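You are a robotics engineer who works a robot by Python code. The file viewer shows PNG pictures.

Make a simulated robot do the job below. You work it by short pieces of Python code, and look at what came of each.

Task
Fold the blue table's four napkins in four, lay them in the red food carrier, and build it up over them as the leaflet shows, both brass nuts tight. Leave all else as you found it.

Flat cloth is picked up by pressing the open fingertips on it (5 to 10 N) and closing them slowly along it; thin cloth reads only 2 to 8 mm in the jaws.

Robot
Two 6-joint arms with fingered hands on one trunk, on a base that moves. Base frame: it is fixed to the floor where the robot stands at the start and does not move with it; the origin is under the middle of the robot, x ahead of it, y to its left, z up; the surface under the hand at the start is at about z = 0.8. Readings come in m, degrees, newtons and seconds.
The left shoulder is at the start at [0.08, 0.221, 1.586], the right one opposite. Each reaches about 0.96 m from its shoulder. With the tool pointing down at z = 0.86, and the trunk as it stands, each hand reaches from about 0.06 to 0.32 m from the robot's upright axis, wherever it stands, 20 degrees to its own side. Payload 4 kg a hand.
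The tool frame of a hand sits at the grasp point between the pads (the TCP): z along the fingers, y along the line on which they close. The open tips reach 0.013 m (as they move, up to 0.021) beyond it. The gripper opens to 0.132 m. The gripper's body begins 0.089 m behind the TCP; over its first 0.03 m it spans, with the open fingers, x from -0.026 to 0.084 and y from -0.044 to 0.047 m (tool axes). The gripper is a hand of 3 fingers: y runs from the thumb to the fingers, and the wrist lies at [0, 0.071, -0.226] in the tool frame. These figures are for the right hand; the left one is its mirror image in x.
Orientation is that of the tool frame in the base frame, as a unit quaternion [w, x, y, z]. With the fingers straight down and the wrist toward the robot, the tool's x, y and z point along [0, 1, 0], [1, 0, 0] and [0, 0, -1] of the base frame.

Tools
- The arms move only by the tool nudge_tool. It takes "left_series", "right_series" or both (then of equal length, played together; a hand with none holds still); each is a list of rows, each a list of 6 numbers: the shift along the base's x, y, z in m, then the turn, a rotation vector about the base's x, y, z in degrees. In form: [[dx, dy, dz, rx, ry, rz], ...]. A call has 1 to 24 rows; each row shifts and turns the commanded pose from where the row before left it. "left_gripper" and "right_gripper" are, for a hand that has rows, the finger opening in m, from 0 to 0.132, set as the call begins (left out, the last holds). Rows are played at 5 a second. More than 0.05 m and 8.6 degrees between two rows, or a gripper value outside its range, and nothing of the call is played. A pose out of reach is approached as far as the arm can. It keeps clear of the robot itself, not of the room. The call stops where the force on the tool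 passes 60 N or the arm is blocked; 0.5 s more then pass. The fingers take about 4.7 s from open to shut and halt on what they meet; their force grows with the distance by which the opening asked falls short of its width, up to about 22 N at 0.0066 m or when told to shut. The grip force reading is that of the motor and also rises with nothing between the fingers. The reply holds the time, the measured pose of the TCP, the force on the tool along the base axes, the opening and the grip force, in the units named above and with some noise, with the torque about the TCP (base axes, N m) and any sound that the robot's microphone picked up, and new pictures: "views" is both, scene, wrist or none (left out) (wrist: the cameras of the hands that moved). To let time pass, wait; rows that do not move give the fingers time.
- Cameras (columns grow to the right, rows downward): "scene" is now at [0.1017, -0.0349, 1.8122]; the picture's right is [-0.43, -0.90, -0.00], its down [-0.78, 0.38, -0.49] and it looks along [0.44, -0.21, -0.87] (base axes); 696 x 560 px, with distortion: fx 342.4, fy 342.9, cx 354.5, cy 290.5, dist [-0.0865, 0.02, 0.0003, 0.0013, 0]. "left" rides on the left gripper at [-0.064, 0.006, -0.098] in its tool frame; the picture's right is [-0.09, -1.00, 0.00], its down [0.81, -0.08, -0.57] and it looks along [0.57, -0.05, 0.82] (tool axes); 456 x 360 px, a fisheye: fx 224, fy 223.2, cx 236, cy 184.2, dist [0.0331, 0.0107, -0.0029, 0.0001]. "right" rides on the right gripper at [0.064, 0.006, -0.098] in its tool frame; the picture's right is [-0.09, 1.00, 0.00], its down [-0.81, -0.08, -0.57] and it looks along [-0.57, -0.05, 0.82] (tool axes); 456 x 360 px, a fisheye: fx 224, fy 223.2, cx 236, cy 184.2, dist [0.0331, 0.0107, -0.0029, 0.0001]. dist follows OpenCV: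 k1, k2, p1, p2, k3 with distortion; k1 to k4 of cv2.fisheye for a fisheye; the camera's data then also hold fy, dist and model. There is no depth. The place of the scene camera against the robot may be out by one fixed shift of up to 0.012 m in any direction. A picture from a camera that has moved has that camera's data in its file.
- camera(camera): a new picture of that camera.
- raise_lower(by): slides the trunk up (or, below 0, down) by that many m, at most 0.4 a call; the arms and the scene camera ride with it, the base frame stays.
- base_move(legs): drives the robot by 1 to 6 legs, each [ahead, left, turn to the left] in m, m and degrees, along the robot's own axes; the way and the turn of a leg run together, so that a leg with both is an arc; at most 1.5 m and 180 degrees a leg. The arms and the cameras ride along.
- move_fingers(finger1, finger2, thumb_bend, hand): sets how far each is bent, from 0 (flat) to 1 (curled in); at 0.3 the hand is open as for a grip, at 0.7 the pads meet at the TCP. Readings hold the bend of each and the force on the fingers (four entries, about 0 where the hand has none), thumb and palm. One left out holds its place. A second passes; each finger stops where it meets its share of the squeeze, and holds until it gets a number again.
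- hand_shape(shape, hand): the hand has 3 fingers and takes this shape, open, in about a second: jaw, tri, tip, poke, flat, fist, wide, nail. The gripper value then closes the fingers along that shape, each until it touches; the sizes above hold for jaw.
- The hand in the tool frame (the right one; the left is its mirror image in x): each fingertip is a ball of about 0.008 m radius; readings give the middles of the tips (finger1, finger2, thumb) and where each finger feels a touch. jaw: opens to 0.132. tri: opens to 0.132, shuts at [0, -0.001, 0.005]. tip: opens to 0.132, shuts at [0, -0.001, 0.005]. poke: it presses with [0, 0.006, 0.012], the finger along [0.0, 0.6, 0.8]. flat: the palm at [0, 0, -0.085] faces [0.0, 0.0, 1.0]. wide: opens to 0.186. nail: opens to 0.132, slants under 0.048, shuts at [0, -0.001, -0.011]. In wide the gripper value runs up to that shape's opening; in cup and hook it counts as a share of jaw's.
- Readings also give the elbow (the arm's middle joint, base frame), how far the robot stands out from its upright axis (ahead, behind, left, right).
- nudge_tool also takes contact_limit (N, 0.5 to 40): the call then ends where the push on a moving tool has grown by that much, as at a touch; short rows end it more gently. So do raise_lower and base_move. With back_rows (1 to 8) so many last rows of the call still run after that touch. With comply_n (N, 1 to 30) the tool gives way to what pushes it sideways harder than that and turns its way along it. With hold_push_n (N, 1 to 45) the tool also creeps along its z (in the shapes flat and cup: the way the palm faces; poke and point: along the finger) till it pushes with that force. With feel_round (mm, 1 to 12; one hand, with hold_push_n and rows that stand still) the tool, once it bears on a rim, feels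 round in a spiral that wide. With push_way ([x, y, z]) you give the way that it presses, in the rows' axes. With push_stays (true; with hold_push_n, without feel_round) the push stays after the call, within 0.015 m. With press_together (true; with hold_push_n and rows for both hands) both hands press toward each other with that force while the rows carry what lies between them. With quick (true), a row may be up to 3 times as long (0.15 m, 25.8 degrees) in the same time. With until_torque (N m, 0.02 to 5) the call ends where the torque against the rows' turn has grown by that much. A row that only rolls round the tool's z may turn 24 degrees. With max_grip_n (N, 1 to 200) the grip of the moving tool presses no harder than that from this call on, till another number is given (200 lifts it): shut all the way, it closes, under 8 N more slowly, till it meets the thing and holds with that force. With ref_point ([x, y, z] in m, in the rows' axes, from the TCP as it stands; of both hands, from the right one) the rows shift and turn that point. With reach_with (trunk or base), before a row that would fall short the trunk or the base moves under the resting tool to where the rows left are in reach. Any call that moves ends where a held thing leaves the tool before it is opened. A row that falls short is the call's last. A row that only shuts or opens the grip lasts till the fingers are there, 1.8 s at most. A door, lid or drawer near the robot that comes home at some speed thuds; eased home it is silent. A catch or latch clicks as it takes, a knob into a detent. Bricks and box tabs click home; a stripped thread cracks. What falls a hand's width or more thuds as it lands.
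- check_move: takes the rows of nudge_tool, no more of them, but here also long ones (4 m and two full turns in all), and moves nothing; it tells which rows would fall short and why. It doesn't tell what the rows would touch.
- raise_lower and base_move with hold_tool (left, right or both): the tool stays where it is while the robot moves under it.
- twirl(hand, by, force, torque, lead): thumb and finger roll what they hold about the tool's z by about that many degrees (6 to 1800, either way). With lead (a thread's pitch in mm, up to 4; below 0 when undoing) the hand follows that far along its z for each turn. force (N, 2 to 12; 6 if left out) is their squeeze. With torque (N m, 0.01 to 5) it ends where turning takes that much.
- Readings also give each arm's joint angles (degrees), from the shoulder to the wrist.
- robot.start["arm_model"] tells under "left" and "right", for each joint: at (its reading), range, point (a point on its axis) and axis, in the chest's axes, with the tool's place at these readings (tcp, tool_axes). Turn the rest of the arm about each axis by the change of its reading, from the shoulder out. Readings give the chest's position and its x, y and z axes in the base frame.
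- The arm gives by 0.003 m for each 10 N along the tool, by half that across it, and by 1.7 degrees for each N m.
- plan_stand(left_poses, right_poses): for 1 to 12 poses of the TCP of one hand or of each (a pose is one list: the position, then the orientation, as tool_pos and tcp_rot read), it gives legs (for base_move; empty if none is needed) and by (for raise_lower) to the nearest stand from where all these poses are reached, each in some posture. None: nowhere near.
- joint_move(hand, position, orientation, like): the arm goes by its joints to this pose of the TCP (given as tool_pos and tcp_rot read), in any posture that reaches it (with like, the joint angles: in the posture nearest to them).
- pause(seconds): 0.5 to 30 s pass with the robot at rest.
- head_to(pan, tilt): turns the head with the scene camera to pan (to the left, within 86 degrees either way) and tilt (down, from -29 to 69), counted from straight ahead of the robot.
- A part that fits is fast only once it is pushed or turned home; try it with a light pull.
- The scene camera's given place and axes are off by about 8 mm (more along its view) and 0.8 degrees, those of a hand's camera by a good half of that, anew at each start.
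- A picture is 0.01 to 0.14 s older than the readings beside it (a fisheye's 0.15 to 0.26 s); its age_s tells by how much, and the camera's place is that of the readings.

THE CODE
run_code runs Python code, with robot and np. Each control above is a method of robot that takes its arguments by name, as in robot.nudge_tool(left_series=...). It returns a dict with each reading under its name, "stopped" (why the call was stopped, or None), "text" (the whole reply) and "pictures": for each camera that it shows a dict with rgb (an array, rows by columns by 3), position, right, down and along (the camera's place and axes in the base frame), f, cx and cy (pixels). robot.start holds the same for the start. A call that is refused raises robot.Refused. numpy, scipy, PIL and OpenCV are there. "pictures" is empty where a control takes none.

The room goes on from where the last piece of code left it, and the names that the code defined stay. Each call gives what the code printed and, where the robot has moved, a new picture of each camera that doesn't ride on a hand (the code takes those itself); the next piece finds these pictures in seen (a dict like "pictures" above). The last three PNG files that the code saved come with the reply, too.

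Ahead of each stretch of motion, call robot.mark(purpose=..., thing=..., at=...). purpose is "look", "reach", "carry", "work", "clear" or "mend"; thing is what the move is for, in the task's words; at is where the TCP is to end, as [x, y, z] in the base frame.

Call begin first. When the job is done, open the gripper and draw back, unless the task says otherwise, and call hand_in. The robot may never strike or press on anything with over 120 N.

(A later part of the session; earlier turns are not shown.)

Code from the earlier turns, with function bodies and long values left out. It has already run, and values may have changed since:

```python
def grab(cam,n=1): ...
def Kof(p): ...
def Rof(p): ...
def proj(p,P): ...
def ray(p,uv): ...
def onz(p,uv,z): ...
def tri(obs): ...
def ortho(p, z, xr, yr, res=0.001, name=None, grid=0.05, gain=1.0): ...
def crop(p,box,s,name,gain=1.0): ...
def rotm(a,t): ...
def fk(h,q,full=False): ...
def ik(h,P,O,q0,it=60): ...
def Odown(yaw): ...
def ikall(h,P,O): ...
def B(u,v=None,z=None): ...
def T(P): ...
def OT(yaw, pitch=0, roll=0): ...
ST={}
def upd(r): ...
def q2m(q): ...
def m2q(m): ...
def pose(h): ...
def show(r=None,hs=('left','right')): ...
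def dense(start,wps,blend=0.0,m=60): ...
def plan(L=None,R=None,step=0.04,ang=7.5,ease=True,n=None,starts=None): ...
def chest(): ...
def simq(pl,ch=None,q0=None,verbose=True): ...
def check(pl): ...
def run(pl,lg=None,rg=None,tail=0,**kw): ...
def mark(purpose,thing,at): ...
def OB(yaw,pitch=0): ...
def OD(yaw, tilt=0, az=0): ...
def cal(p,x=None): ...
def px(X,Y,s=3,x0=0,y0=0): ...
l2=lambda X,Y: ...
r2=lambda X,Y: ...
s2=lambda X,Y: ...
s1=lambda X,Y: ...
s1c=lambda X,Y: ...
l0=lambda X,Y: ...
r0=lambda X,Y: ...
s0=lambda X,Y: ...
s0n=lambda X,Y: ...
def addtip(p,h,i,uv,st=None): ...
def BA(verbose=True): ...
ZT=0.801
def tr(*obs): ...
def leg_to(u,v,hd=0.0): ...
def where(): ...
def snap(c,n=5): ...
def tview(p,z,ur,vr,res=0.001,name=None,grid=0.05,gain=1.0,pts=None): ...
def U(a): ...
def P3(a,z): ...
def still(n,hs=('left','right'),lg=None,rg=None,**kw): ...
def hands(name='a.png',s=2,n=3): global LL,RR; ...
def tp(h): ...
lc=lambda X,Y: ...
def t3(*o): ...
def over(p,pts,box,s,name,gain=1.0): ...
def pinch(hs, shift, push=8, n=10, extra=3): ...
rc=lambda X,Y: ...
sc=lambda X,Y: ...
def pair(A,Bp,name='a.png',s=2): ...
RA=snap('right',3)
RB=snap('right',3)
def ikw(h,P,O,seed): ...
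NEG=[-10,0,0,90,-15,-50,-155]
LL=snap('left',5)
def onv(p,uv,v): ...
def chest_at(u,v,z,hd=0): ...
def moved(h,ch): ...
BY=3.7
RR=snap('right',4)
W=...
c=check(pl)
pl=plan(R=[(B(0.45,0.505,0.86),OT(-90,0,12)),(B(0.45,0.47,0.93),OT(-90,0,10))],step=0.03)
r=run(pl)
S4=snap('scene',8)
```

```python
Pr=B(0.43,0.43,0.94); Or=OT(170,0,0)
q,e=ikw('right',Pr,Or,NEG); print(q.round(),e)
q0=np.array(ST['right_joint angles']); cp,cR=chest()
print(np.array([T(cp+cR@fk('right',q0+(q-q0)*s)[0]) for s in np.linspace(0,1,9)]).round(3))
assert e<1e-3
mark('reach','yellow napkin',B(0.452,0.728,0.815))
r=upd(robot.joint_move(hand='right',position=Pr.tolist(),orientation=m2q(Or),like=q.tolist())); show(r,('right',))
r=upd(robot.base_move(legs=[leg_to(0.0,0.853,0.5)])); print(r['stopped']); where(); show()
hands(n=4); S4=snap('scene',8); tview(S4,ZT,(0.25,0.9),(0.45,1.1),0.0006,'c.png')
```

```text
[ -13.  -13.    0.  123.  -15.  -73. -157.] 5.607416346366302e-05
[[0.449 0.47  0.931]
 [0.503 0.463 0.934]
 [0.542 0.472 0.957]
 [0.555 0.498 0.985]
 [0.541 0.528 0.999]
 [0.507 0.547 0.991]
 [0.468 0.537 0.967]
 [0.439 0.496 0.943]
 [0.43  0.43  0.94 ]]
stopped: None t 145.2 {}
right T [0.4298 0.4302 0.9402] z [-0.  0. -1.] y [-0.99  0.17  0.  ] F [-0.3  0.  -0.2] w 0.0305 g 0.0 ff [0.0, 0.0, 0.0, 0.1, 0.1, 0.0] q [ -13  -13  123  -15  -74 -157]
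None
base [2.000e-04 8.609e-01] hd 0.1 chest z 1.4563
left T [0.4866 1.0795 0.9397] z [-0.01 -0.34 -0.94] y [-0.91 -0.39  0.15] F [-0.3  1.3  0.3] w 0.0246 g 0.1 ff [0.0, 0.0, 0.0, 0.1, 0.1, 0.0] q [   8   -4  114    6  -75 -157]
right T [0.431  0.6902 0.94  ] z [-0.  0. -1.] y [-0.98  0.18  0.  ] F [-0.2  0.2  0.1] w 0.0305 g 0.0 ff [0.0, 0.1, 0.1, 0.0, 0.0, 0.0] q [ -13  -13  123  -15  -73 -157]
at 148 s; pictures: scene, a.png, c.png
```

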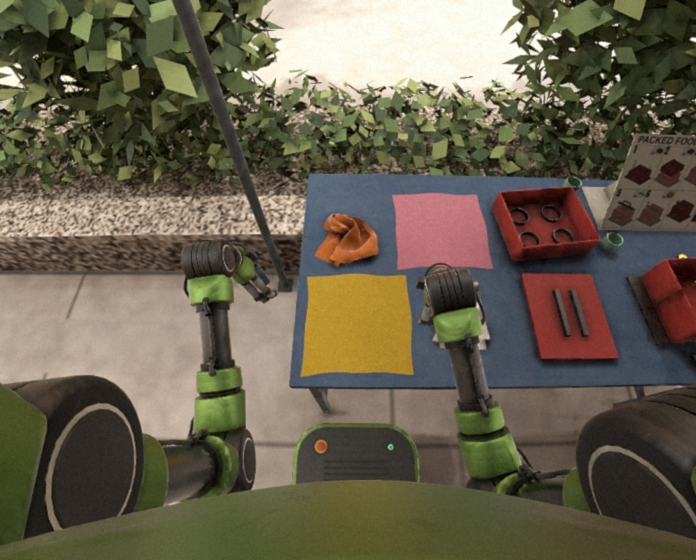

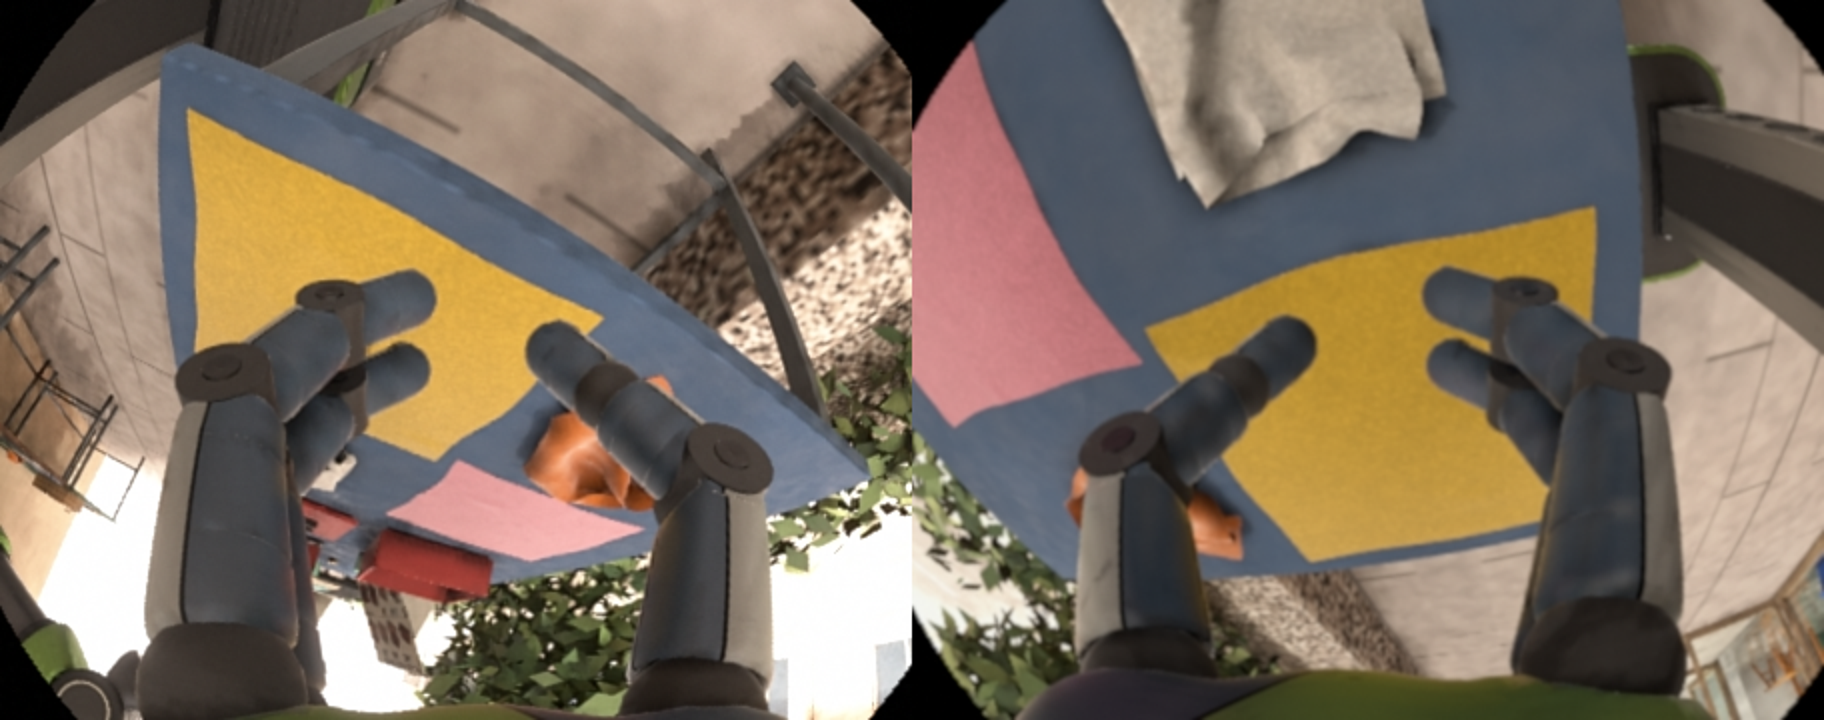

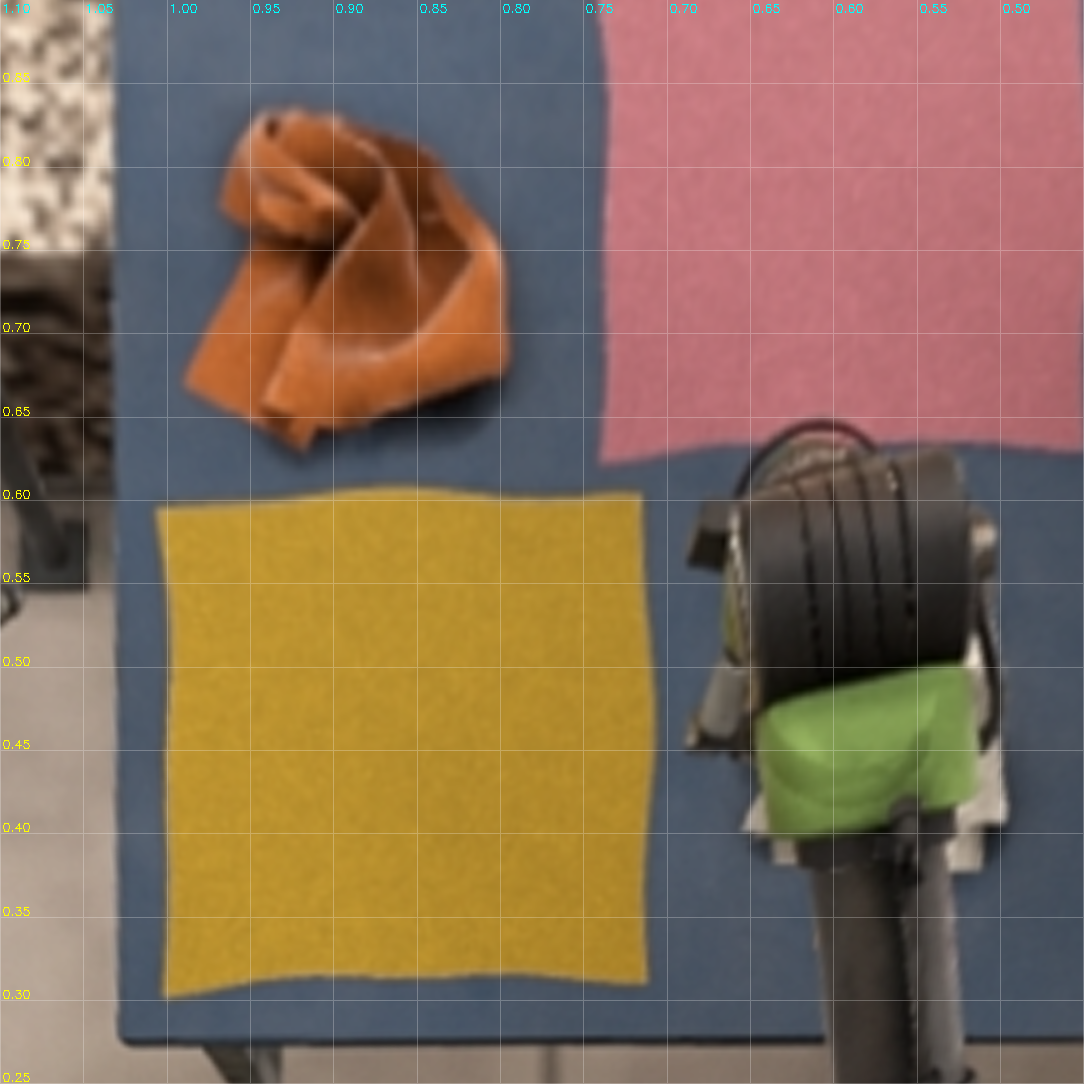

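```python
gl=np.array([0.449,0.977]); gr=np.array([0.4555,0.730]); ya=1.5
pl=plan(L=[(P3(gl+[0,0.01],0.865),OT(180+ya)),(P3(gl,0.823),None)],R=[(P3(gr+[0,-0.005],0.865),OT(180+ya)),(P3(gr,0.823),None)],step=0.03)
simq(pl); c=check(pl); assert 'fall short' not in c['text']
r=run(pl,lg=0.046,rg=0.046); r=still(6,hold_push_n=8); show(r); hands('b.png')
mark('work','yellow napkin',B(0.37,0.977,0.83))
r=pinch(['left','right'],[(0,0),(0,0)]); show(r); print(ST['left_fingertips'],ST['right_fingertips']); hands()
```

```text
left n 7 maxerr 0.0000 at 5 min [ -19  -11  101  -16  -75 -160] max [   8   -4  114    6  -54 -154] end [ -19  -10  101  -16  -54 -154]
right n 7 maxerr 0.0001 at 1 min [ -17  -13  101  -15  -73 -164] max [ -13  -10  123  -10  -53 -157] end [ -17  -10  101  -12  -53 -161]
every row is in reach
left fingertips at the last pose, as now bent (base frame): [[0.629, 0.874, 0.818], [0.624, 0.85, 0.817], [0.668, 0.854, 0.819]]
right fingertips at the last pose, as now bent (base frame): [[0.575, 0.608, 0.818], [0.58, 0.632, 0.818], [0.624, 0.611, 0.819]]
stopped: None t 150.9 {'left_mean force': [-0.14, 0.21, 4.39], 'left_touch': [None, None, [0.0013, -0.035, 0.0146]], 'right_mean force': [-0.19, 0.63, 3.69], "left joints allow a turn about the tool's z of": [10.0, -110.0], "right joints allow a turn about the tool's z of": [110.0, 0.0]}
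left T [0.4485 0.9758 0.8151] z [-0.01  0.   -1.  ] y [-1.   -0.03  0.01] F [-0.7  0.8  9.6] w 0.0462 g 0.2 ff [0.0, 0.1, 0.1, 0.0, 1.0, 0.0] q [ -19  -10  100  -17  -53 -154]
right T [0.4555 0.7294 0.8146] z [ 0.  0. -1.] y [-1.   -0.02 -0.  ] F [-0.2  0.3  9.4] w 0.0467 g 0.1 ff [0.1, 0.0, 0.0, 0.0, 0.0, 0.0] q [ -17  -10   99  -12  -51 -160]
stopped: None t 156.6 {'left_mean force': [-0.54, -0.59, 7.54], 'right_mean force': [0.18, 2.57, 7.9], "left joints allow a turn about the tool's z of": [10.0, -110.0], "right joints allow a turn about the tool's z of": [110.0, 0.0]}
left T [0.4487 0.9757 0.8149] z [ 0. -0. -1.] y [-1.   -0.03 -0.  ] F [ 0.  -1.   7.1] w 0.0022 g 6.9 ff [0.0, 0.0, 0.1, 0.0, 0.1, 0.0] q [ -19  -10  100  -17  -53 -153]
right T [0.4558 0.7298 0.8153] z [ 0.    0.01 -1.  ] y [-1.   -0.02 -0.01] F [-0.4  2.7  8.7] w 0.0 g 6.7 ff [0.1, 0.1, 0.0, 0.0, 0.0, 0.1] q [ -17  -10   99  -12  -51 -160]
[[-0.0123, 0.0075, 0.0051], [0.0117, 0.008, 0.0049], [-0.0001, -0.01, 0.0034]] [[0.0113, 0.0044, 0.0051], [-0.0122, 0.0063, 0.0063], [0.0001, -0.0108, 0.0043]]
at 157 s; pictures: scene, b.png, a.png
```

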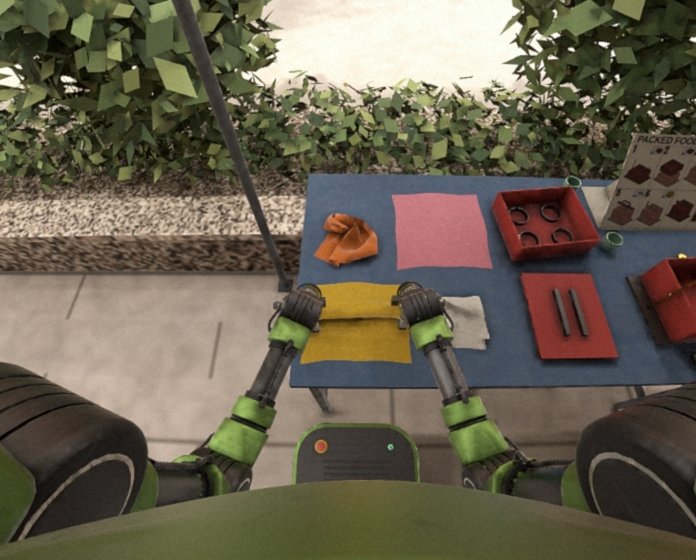

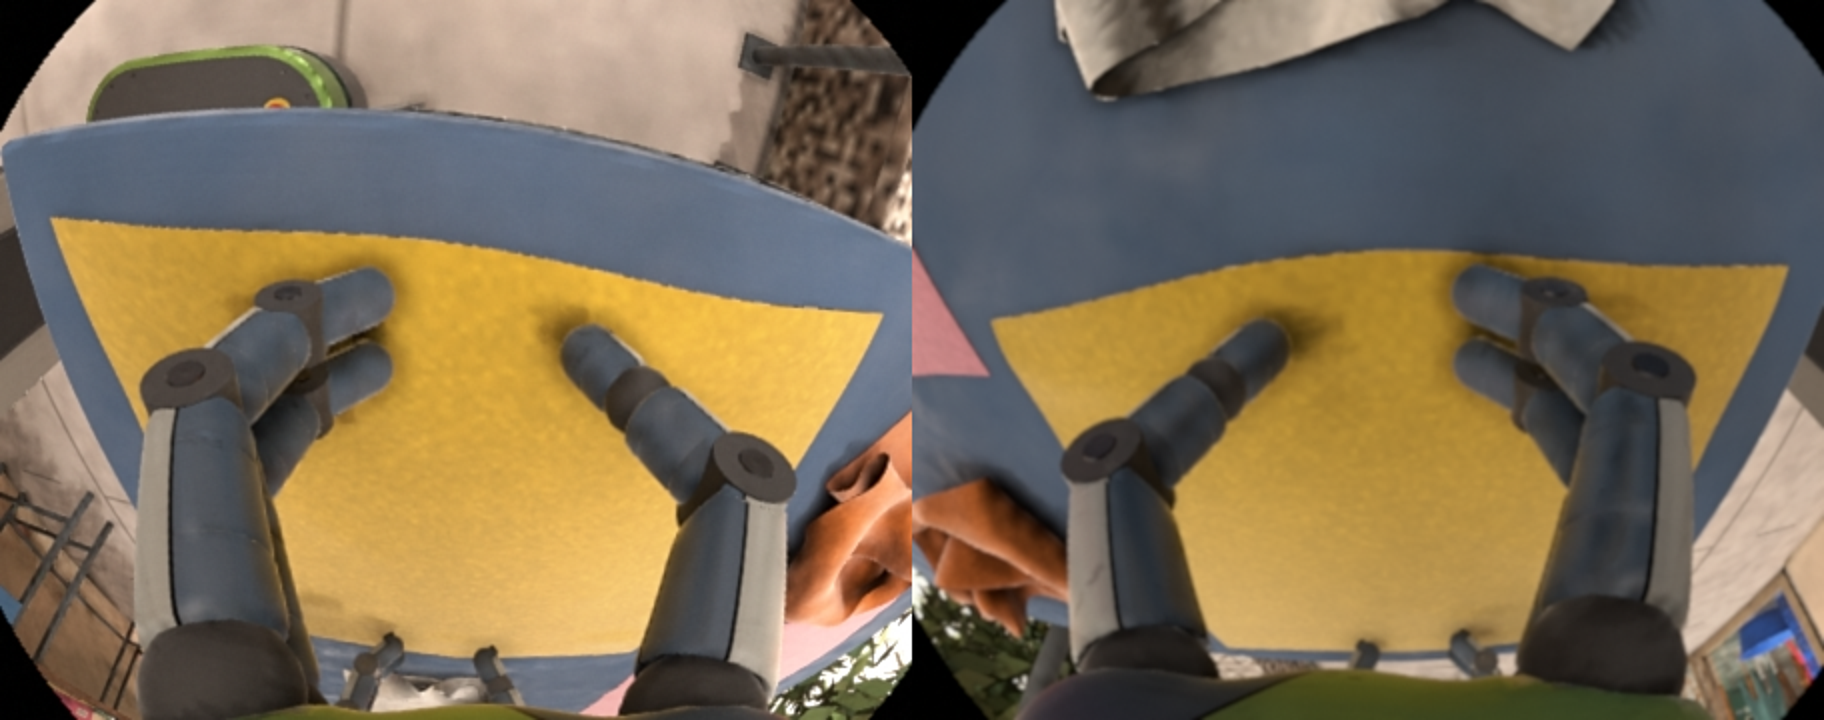

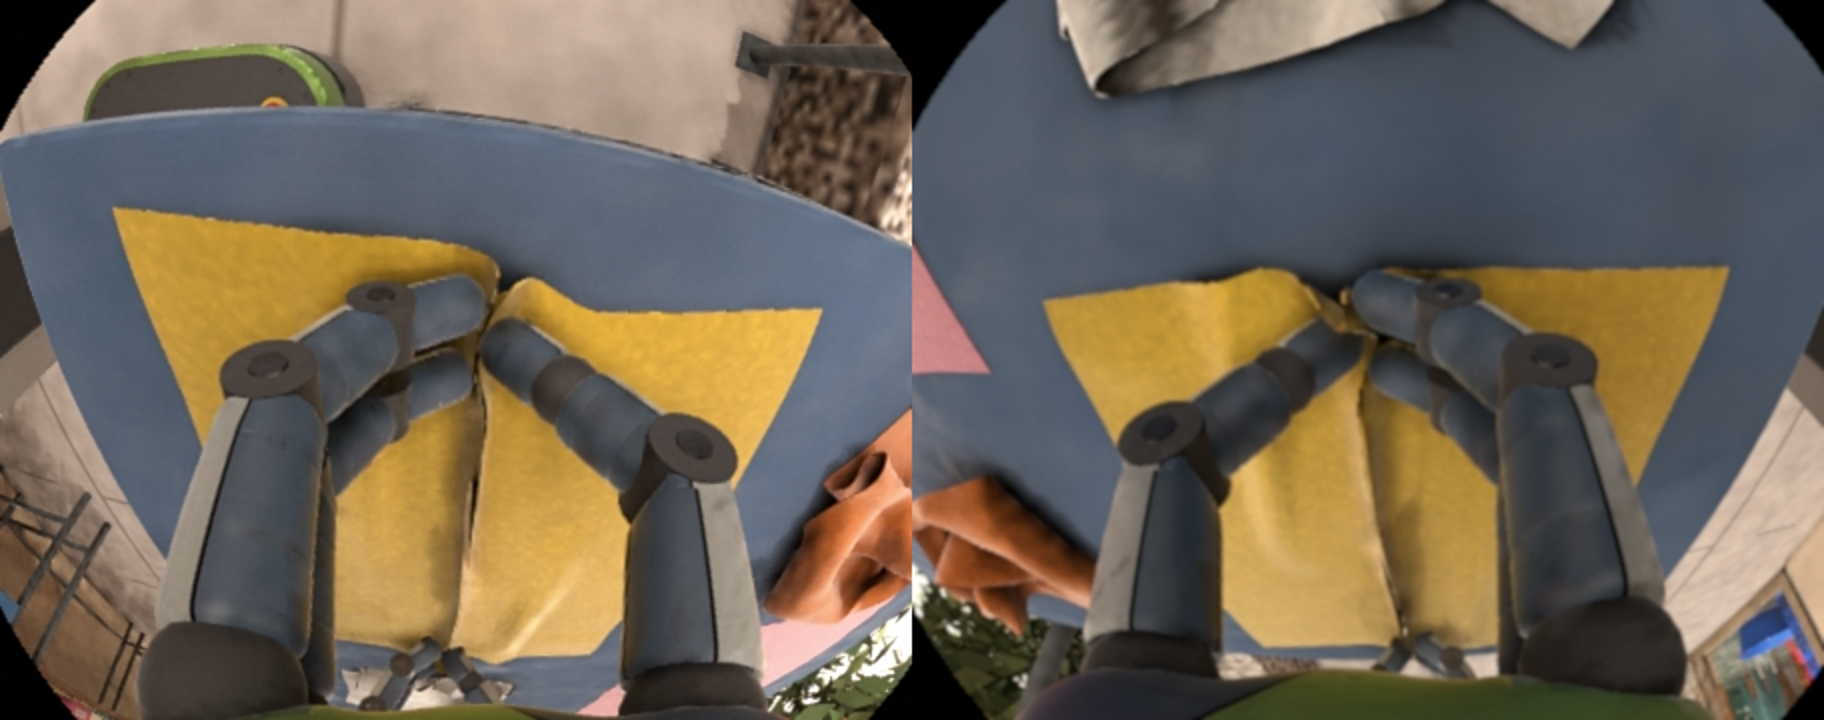

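```python
def two(seq,gl,gr,yl,yr=None,dv=0.0):
    # seq: (du,z,pitch); same offset for both hands
    yr=yl if yr is None else yr
    return dict(L=[(B(gl[0]+du,gl[1]-dv,z),OT(yl,p)) for du,z,p in seq],R=[(B(gr[0]+du,gr[1]+dv,z),OT(yr,p)) for du,z,p in seq])
pl=plan(**two([(0.004,0.85,0),(0.04,0.92,0),(0.085,0.955,0)],gl,gr,180+ya,dv=0.001),step=0.025)
simq(pl); c=check(pl); assert 'fall short' not in c['text']
r=run(pl,max_grip_n=200); show(r); hands(); S4=snap('scene',4); crop(S4,(270,220,450,380),6,'c.png')
```

```text
left n 8 maxerr 0.0002 at 8 min [ -19  -10   99  -17  -74 -164] max [ -15    4  110  -11  -53 -153] end [ -15    4  108  -11  -74 -164]
right n 8 maxerr 0.0002 at 8 min [ -17  -10   99  -12  -73 -169] max [ -13    5  110   -8  -51 -161] end [ -13    5  107   -8  -73 -169]
every row is in reach
left fingertips at the last pose, as now bent (base frame): [[0.725, 0.854, 0.946], [0.719, 0.83, 0.946], [0.738, 0.839, 0.948]]
right fingertips at the last pose, as now bent (base frame): [[0.677, 0.588, 0.946], [0.679, 0.612, 0.946], [0.693, 0.597, 0.947]]
stopped: None t 158.6 {"left joints allow a turn about the tool's z of": [0.0, -80.0], "right joints allow a turn about the tool's z of": [90.0, 0.0]}
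left T [0.5337 0.9758 0.9516] z [-0. -0. -1.] y [-1.   -0.02  0.  ] F [-0.4 -2.4 -0.9] w 0.0014 g 22.0 ff [0.1, 0.0, 0.0, 0.1, 0.0, 0.0] q [ -15    4  108  -11  -74 -164]
right T [0.5394 0.7303 0.9515] z [-0.01  0.   -1.  ] y [-1.   -0.02  0.01] F [-0.6  2.5 -0.3] w 0.0 g 22.7 ff [0.1, 0.0, 0.0, 0.1, 0.0, 0.0] q [ -13    4  108   -8  -73 -168]
at 160 s; pictures: scene, a.png, c.png
```

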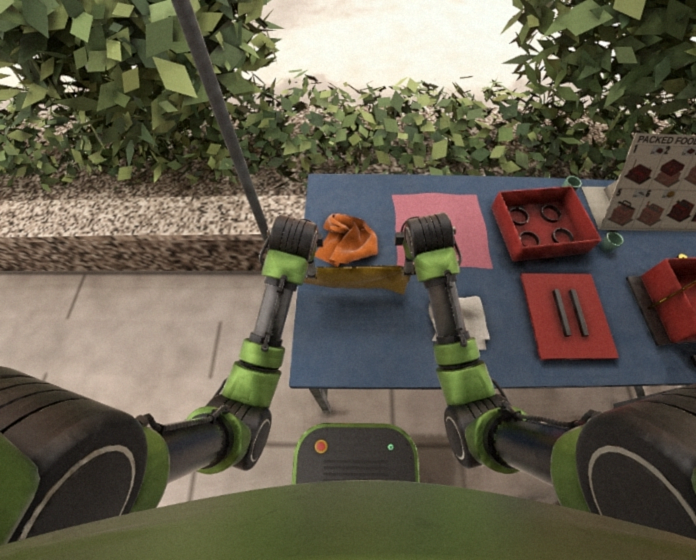

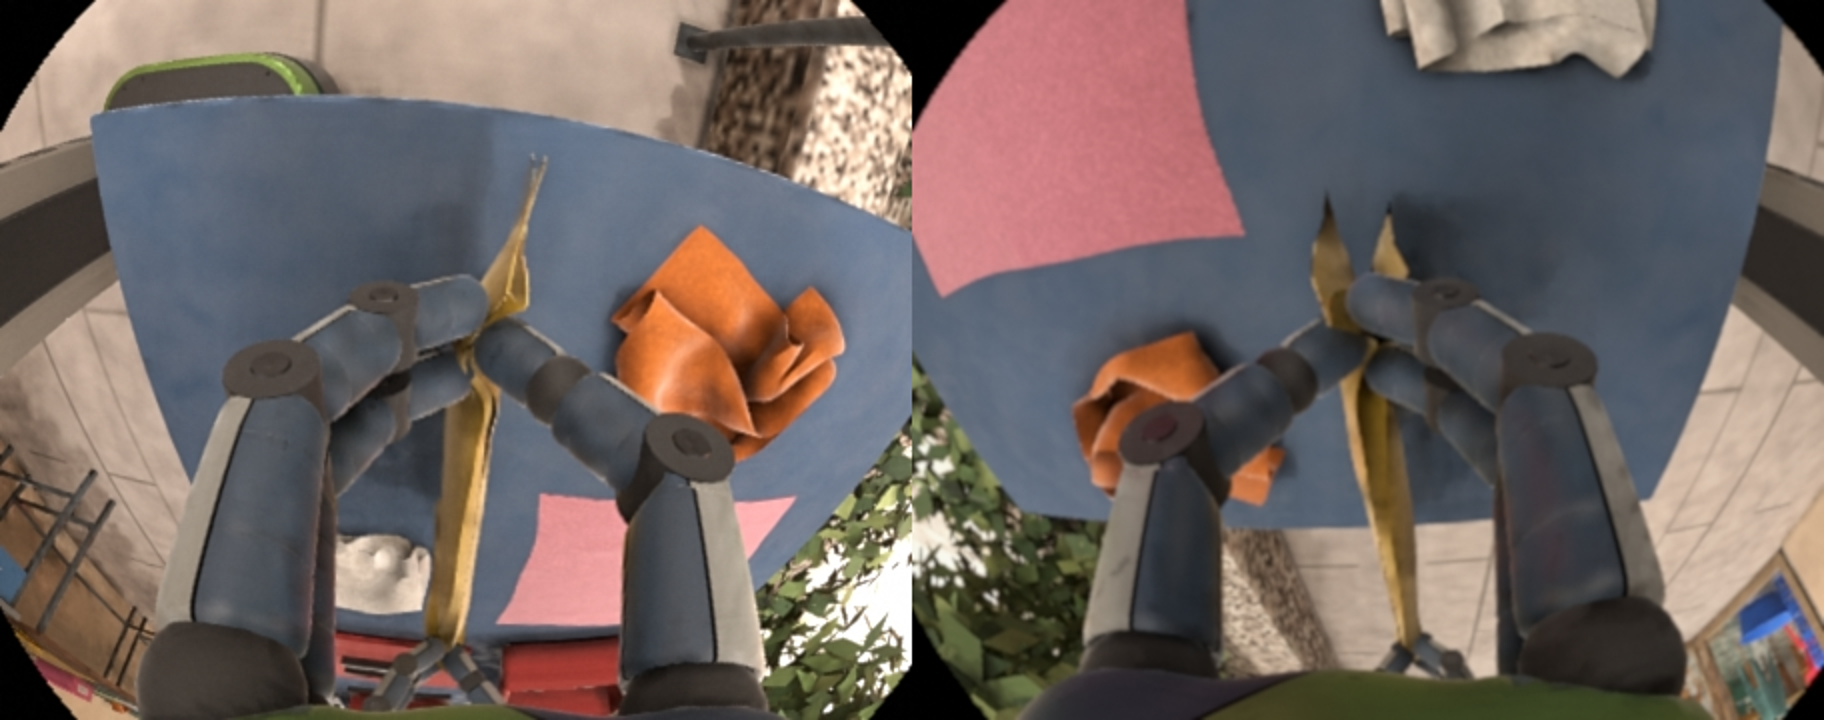

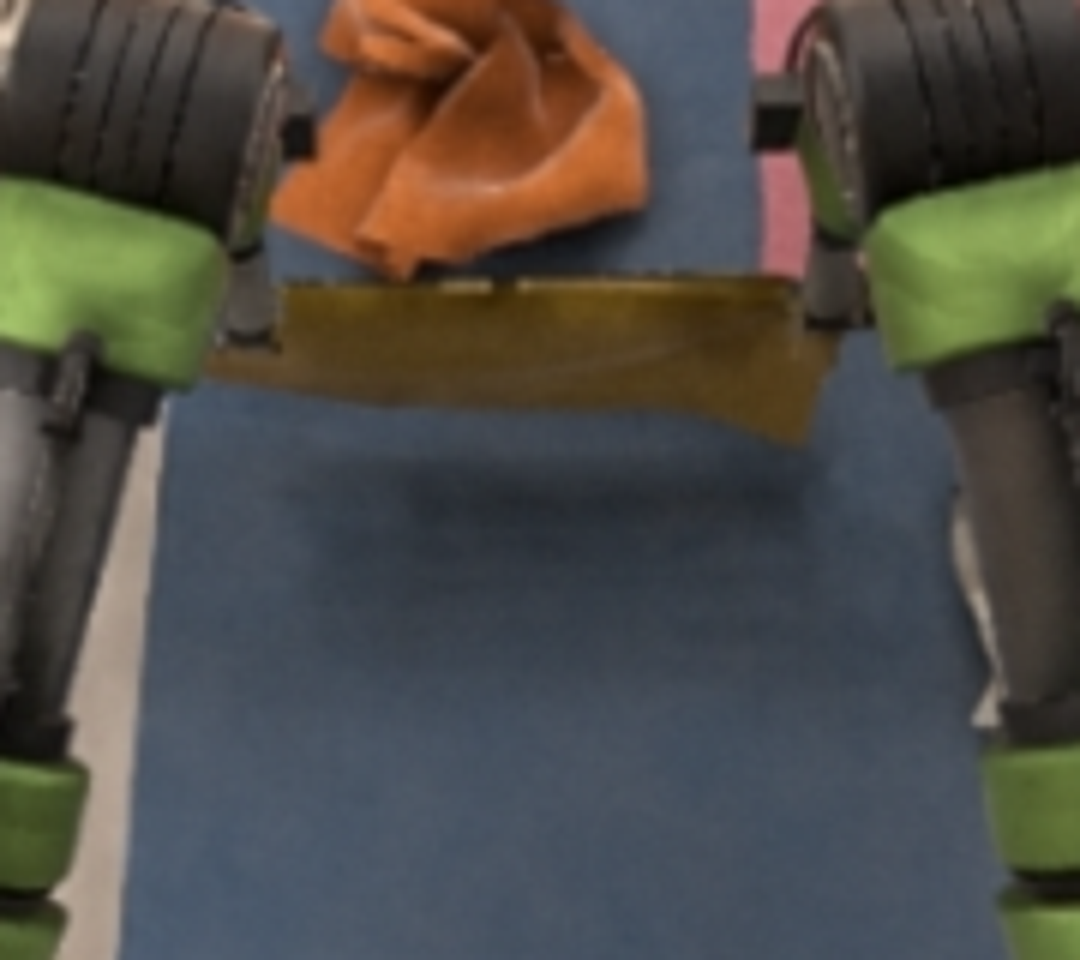

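```python
pl=plan(**two([(0.062,0.932,4),(0.005,0.89,12),(-0.05,0.85,20),(-0.078,0.828,25)],gl,gr,180+ya,dv=0.0015),step=0.02)
simq(pl); c=check(pl); assert 'fall short' not in c['text']
r=run(pl); show(r); hands('b.png')
mark('clear','yellow napkin',B(0.35,0.98,0.90))
r=still(4,lg=0.03,rg=0.03)
a=tp('left'); b=tp('right')
pl=plan(L=[(B(a+[-0.015,0.005,0.02]),None),(B(a+[0,0.04,0.10]),OT(-165,10))],R=[(B(b+[-0.015,-0.005,0.02]),None),(B(b+[0.02,-0.01,0.10]),OT(160,10))],step=0.03)
simq(pl); r=run(pl); show(r); hands(); S4=snap('scene',6); tview(S4,0.805,(0.28,0.6),(0.65,1.05),0.0004,'c.png',grid=0.02)
```

```text
left n 12 maxerr 0.0001 at 10 min [ -39  -31  108  -66  -74 -164] max [ -15    4  114  -11  -39 -100] end [ -39  -31  108  -66  -40 -100]
right n 12 maxerr 0.0001 at 11 min [ -34  -31  107  -64  -73 -169] max [ -13    5  114   -8  -33 -106] end [ -34  -31  108  -64  -33 -106]
every row is in reach
left fingertips at the last pose, as now bent (base frame): [[0.569, 0.887, 0.821], [0.563, 0.864, 0.82], [0.578, 0.873, 0.828]]
right fingertips at the last pose, as now bent (base frame): [[0.522, 0.623, 0.822], [0.525, 0.646, 0.821], [0.535, 0.632, 0.828]]
stopped: None t 162.5 {"left joints allow a turn about the tool's z of": [20.0, -310.0], "right joints allow a turn about the tool's z of": [320.0, -10.0]}
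left T [0.3704 0.9762 0.8278] z [ 0.43  0.   -0.91] y [-0.9  -0.03 -0.42] F [ 1.9 -3.9 -1.9] w 0.0011 g 22.2 ff [0.0, 0.1, 0.0, 0.0, 0.1, 0.0] q [-39 -31 108 -67 -40 -99]
right T [0.3776 0.732  0.8284] z [ 0.42 -0.01 -0.91] y [-0.91 -0.03 -0.42] F [ 0.1  2.5 -0.9] w 0.0 g 22.2 ff [0.0, 0.0, 0.1, 0.0, 0.0, 0.0] q [ -35  -31  108  -64  -34 -106]
left n 6 maxerr 0.0001 at 1 min [ -40  -34  108  -66  -62 -135] max [ -24  -28  129  -31  -40 -100] end [ -24  -28  129  -31  -62 -135]
right n 6 maxerr 0.0001 at 1 min [ -35  -33  108  -64  -68 -129] max [ -27  -22  125  -35  -34 -106] end [ -27  -22  125  -35  -68 -129]
stopped: None t 165.9 {"left joints allow a turn about the tool's z of": [20.0, -70.0], "right joints allow a turn about the tool's z of": [70.0, -30.0]}
left T [0.3705 1.0159 0.9276] z [ 0.17 -0.   -0.99] y [-0.95 -0.25 -0.17] F [ 0.  -1.  -1.4] w 0.03 g 0.0 ff [0.0, 0.0, 0.1, 0.0, 0.1, 0.1] q [ -23  -28  130  -30  -61 -136]
right T [0.3973 0.7218 0.9283] z [ 0.17  0.   -0.99] y [-0.93  0.34 -0.16] F [-0.2  0.9 -0.8] w 0.0305 g 0.1 ff [0.1, 0.0, 0.0, 0.0, 0.0, 0.0] q [ -27  -22  126  -35  -68 -128]
at 166 s; pictures: scene, b.png, a.png, c.png
```

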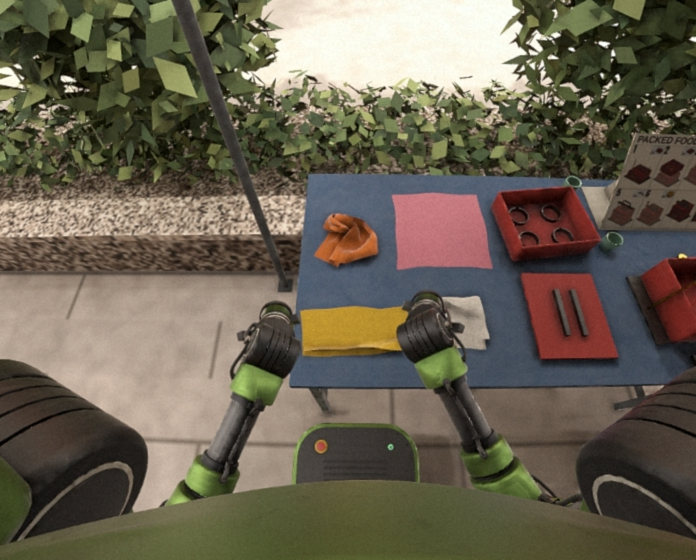

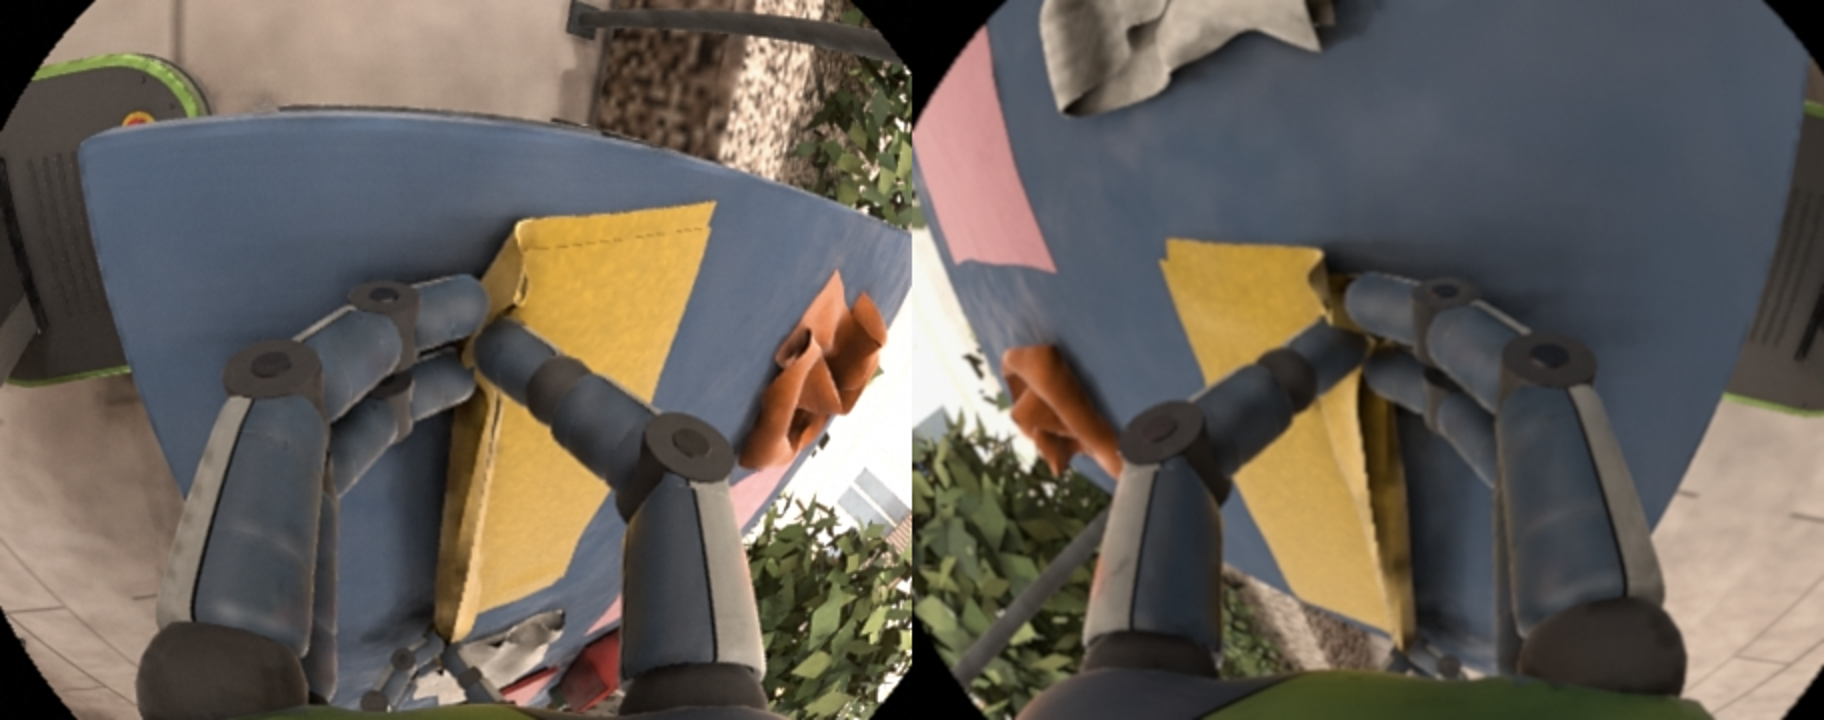

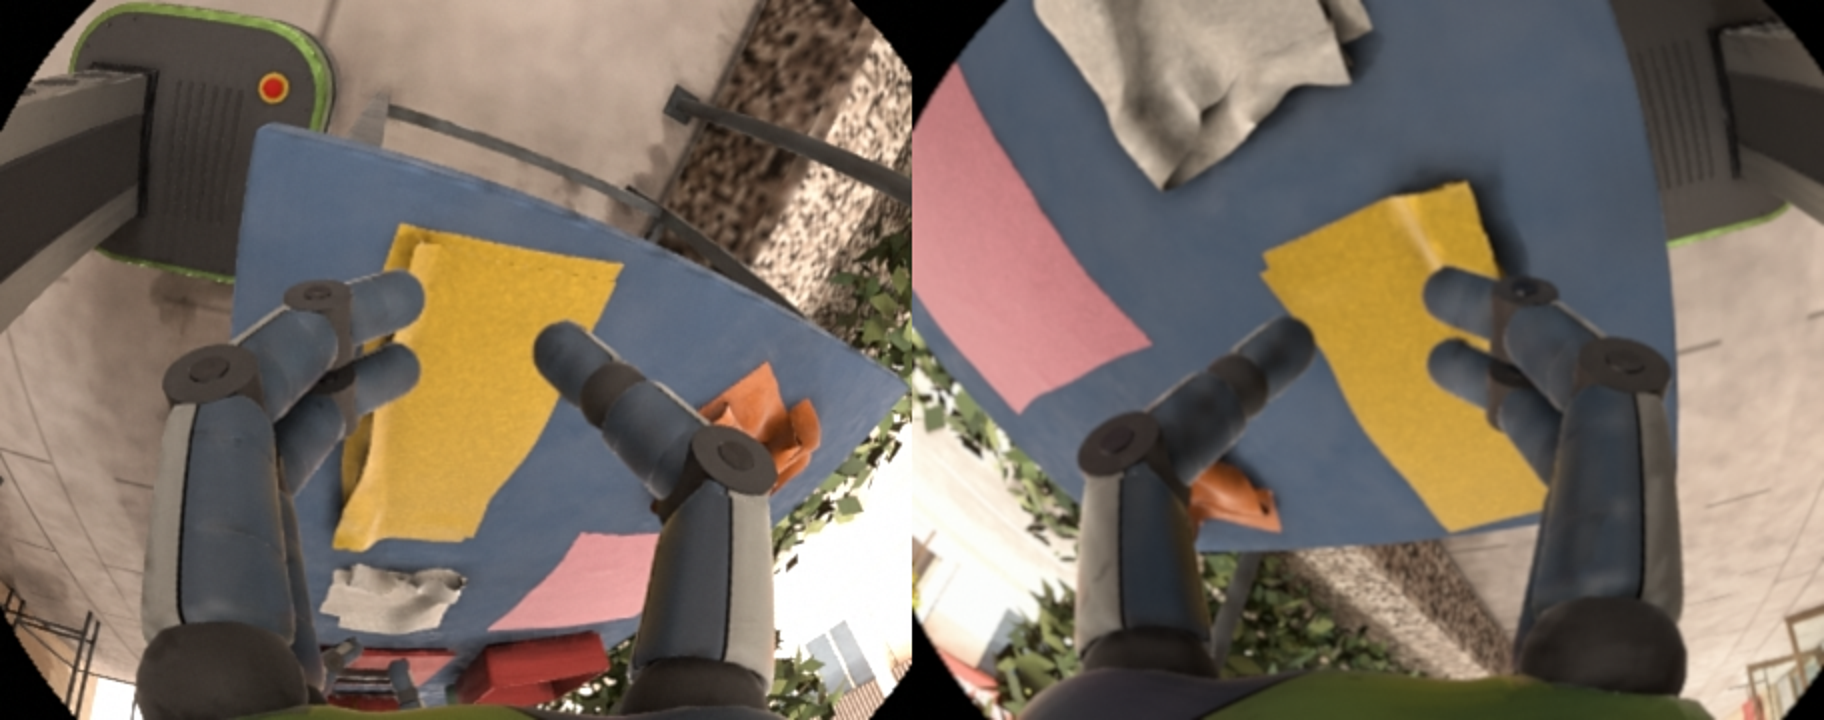

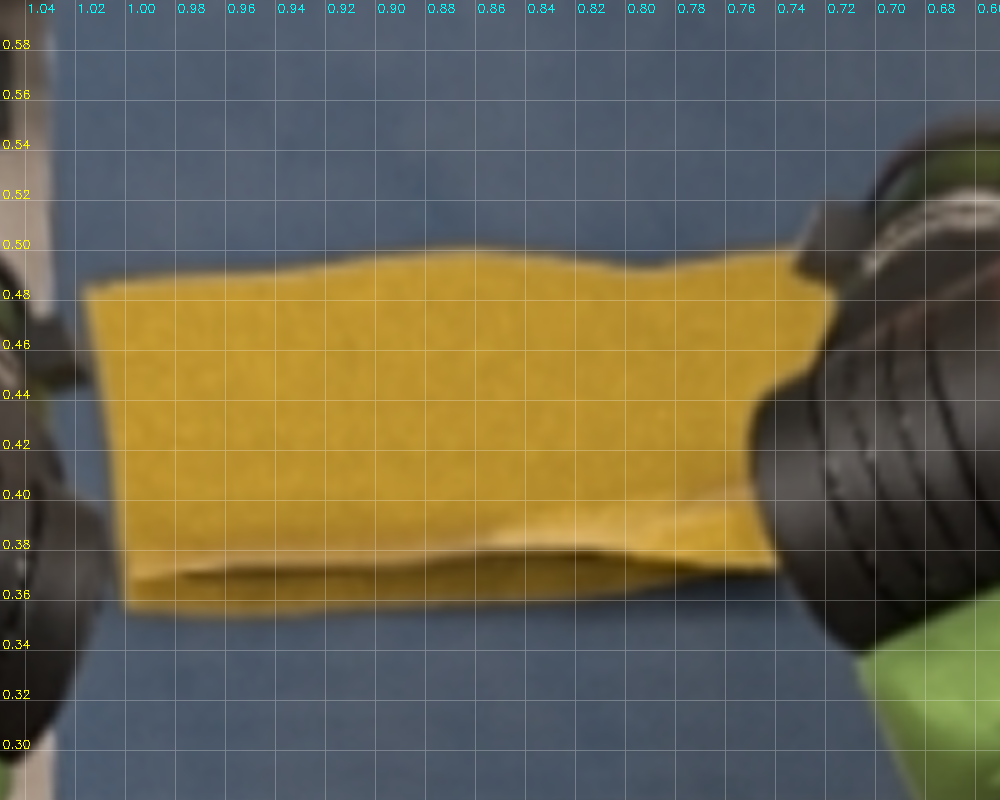

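```python
print('R end',T(onz(RR,[px(1264-912,252,2),px(1260-912,273,2)],0.803)).round(3),T(onz(RR,[px(1469-912,182,2)],0.812)).round(3))
print('L end',T(onz(LL,[px(624,264,2),px(617,280,2)],0.803)).round(3),T(onz(LL,[px(400,224,2)],0.808)).round(3))
```

```text
R end [[0.488 0.712 0.803]
 [0.498 0.723 0.803]] [[0.366 0.717 0.812]]
L end [[0.484 1.018 0.803]
 [0.485 1.007 0.803]] [[0.354 1.003 0.808]]
at 166 s; pictures: none, as the robot has not moved
```

```python
g=np.array([0.421,0.862]); ya=2.5
mark('reach','yellow napkin',P3(g,0.817))
pl=plan(R=[(P3(g+[-0.005,-0.04],0.895),OT(112,3)),(P3(g,0.855),OT(90+ya)),(P3(g,0.825),None)],L=[(B(0.39,1.07,0.94),OT(-140,8)),(B(0.40,1.10,0.94),OT(-125,4)),(B(0.40,1.11,0.94),OT(-120,4))],step=0.03)
q=simq(pl); c=check(pl); assert 'fall short' not in c['text']
r=run(pl,rg=0.042); r=still(6,('right',),hold_push_n=8); show(r,('right',)); RA=snap('right',3)
mark('work','yellow napkin',B(0.42,0.93,0.83))
r=pinch(['right'],[(0,0)],n=7,extra=0); show(r,('right',)); print(ST['right_fingertips']); RB=snap('right',3); pair(RA,RB)
```

```text
left n 12 maxerr 0.0002 at 2 min [ -23  -28  125  -37  -87 -136] max [  -6  -16  129  -30  -62 -118] end [  -6  -16  125  -37  -87 -118]
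right n 12 maxerr 0.0082 at 10 min [ -41  -22   78  -44 -115 -129] max [-27  11 125 -33 -68 -58] end [ -41   11   78  -33 -113  -58]
right hand would fall short: row 10 (row 10: joint 5 at its end (1 is at the shoulder); short by 0.007 m and 3.0 degrees; another posture of the arm reaches the last pose; with reach_with the robot looks for a place from which the rows are in reach)
left fingertips at the last pose, as now bent (base frame): [[0.604, 0.991, 0.934], [0.621, 0.975, 0.935], [0.644, 1.017, 0.937]]
right fingertips at the last pose, as now bent (base frame): [[0.587, 0.777, 0.82], [0.611, 0.772, 0.82], [0.591, 0.728, 0.821]]
Traceback (most recent call last):
  File "code58", line 5, in <module>
    q=simq(pl); c=check(pl); assert 'fall short' not in c['text']
                                    ^^^^^^^^^^^^^^^^^^^^^^^^^^^^^
AssertionError
at 166 s; pictures: scene
```

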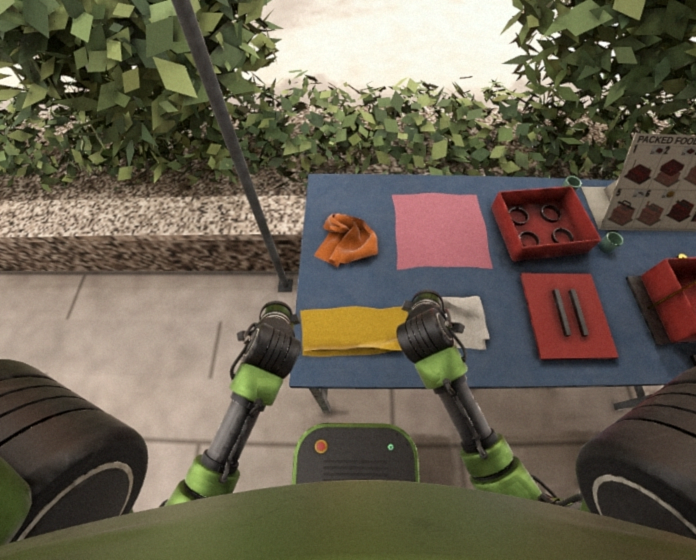

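```python
r=upd(robot.base_move(legs=[leg_to(0.0,0.665,0.0)])); print(r['stopped']); where(); show()
pl=plan(L=[(P3(g+[-0.01,-0.008],0.885),OT(-105,3)),(P3(g,0.85),OT(-90+ya)),(P3(g,0.825),None)],step=0.03)
q=simq(pl); c=check(pl); assert 'fall short' not in c['text']
r=run(pl,lg=0.042); r=still(6,('left',),hold_push_n=8); show(r,('left',)); RA=snap('left',3)
mark('work','yellow napkin',B(0.42,0.79,0.83))
r=pinch(['left'],[(0,0)],n=7,extra=0); show(r,('left',)); print(ST['left_fingertips']); RB=snap('left',3); pair(RA,RB)
```

```text
None
base [0.0027 0.6563] hd -0.2 chest z 1.4563
left T [0.3705 0.8198 0.9275] z [ 0.17 -0.   -0.99] y [-0.95 -0.26 -0.17] F [ 0.1 -0.7 -0.7] w 0.03 g 0.0 ff [0.1, 0.0, 0.0, 0.0, 0.1, 0.1] q [ -23  -28  130  -30  -61 -136]
right T [0.3974 0.5255 0.928 ] z [ 0.17  0.   -0.98] y [-0.93  0.34 -0.16] F [-0.5  0.6 -0.3] w 0.0305 g 0.1 ff [0.0, 0.1, 0.1, 0.1, 0.0, 0.0] q [ -27  -22  126  -35  -68 -128]
left n 13 maxerr 0.0000 at 2 min [ -24  -28   95  -42 -104 -136] max [-15  -4 129 -30 -62 -78] end [ -15   -4   95  -39 -102  -78]
every row is in reach
left fingertips at the last pose, as now bent (base frame): [[0.58, 0.732, 0.819], [0.603, 0.728, 0.819], [0.6, 0.776, 0.82]]
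stopped: None t 172.6 {'left_mean force': [-0.08, -0.31, 2.56], 'right_mean force': [-0.59, 0.85, -0.27], "left joints allow a turn about the tool's z of": [90.0, -20.0]}
left T [0.4213 0.861  0.8154] z [ 0.  0. -1.] y [ 0.04 -1.   -0.  ] F [-0.6 -0.   9.4] w 0.0421 g 0.0 ff [0.1, 0.0, 0.1, 0.1, 0.1, 0.0] q [ -15   -4   94  -39 -101  -76]
stopped: None t 176.6 {'left_mean force': [0.08, -0.2, 7.24], 'right_mean force': [-0.56, 0.85, -0.27], "left joints allow a turn about the tool's z of": [90.0, -20.0]}
left T [0.4219 0.8613 0.8153] z [-0.  0. -1.] y [ 0.05 -1.   -0.  ] F [-0.4  0.2  8.2] w 0.0014 g 7.1 ff [0.0, 0.0, 0.0, 0.1, 0.0, 0.0] q [ -15   -4   94  -39 -101  -76]
[[-0.0116, 0.0041, 0.0049], [0.0121, 0.0076, 0.0048], [-0.0003, -0.0109, 0.0047]]
at 177 s; pictures: scene, a.png
```

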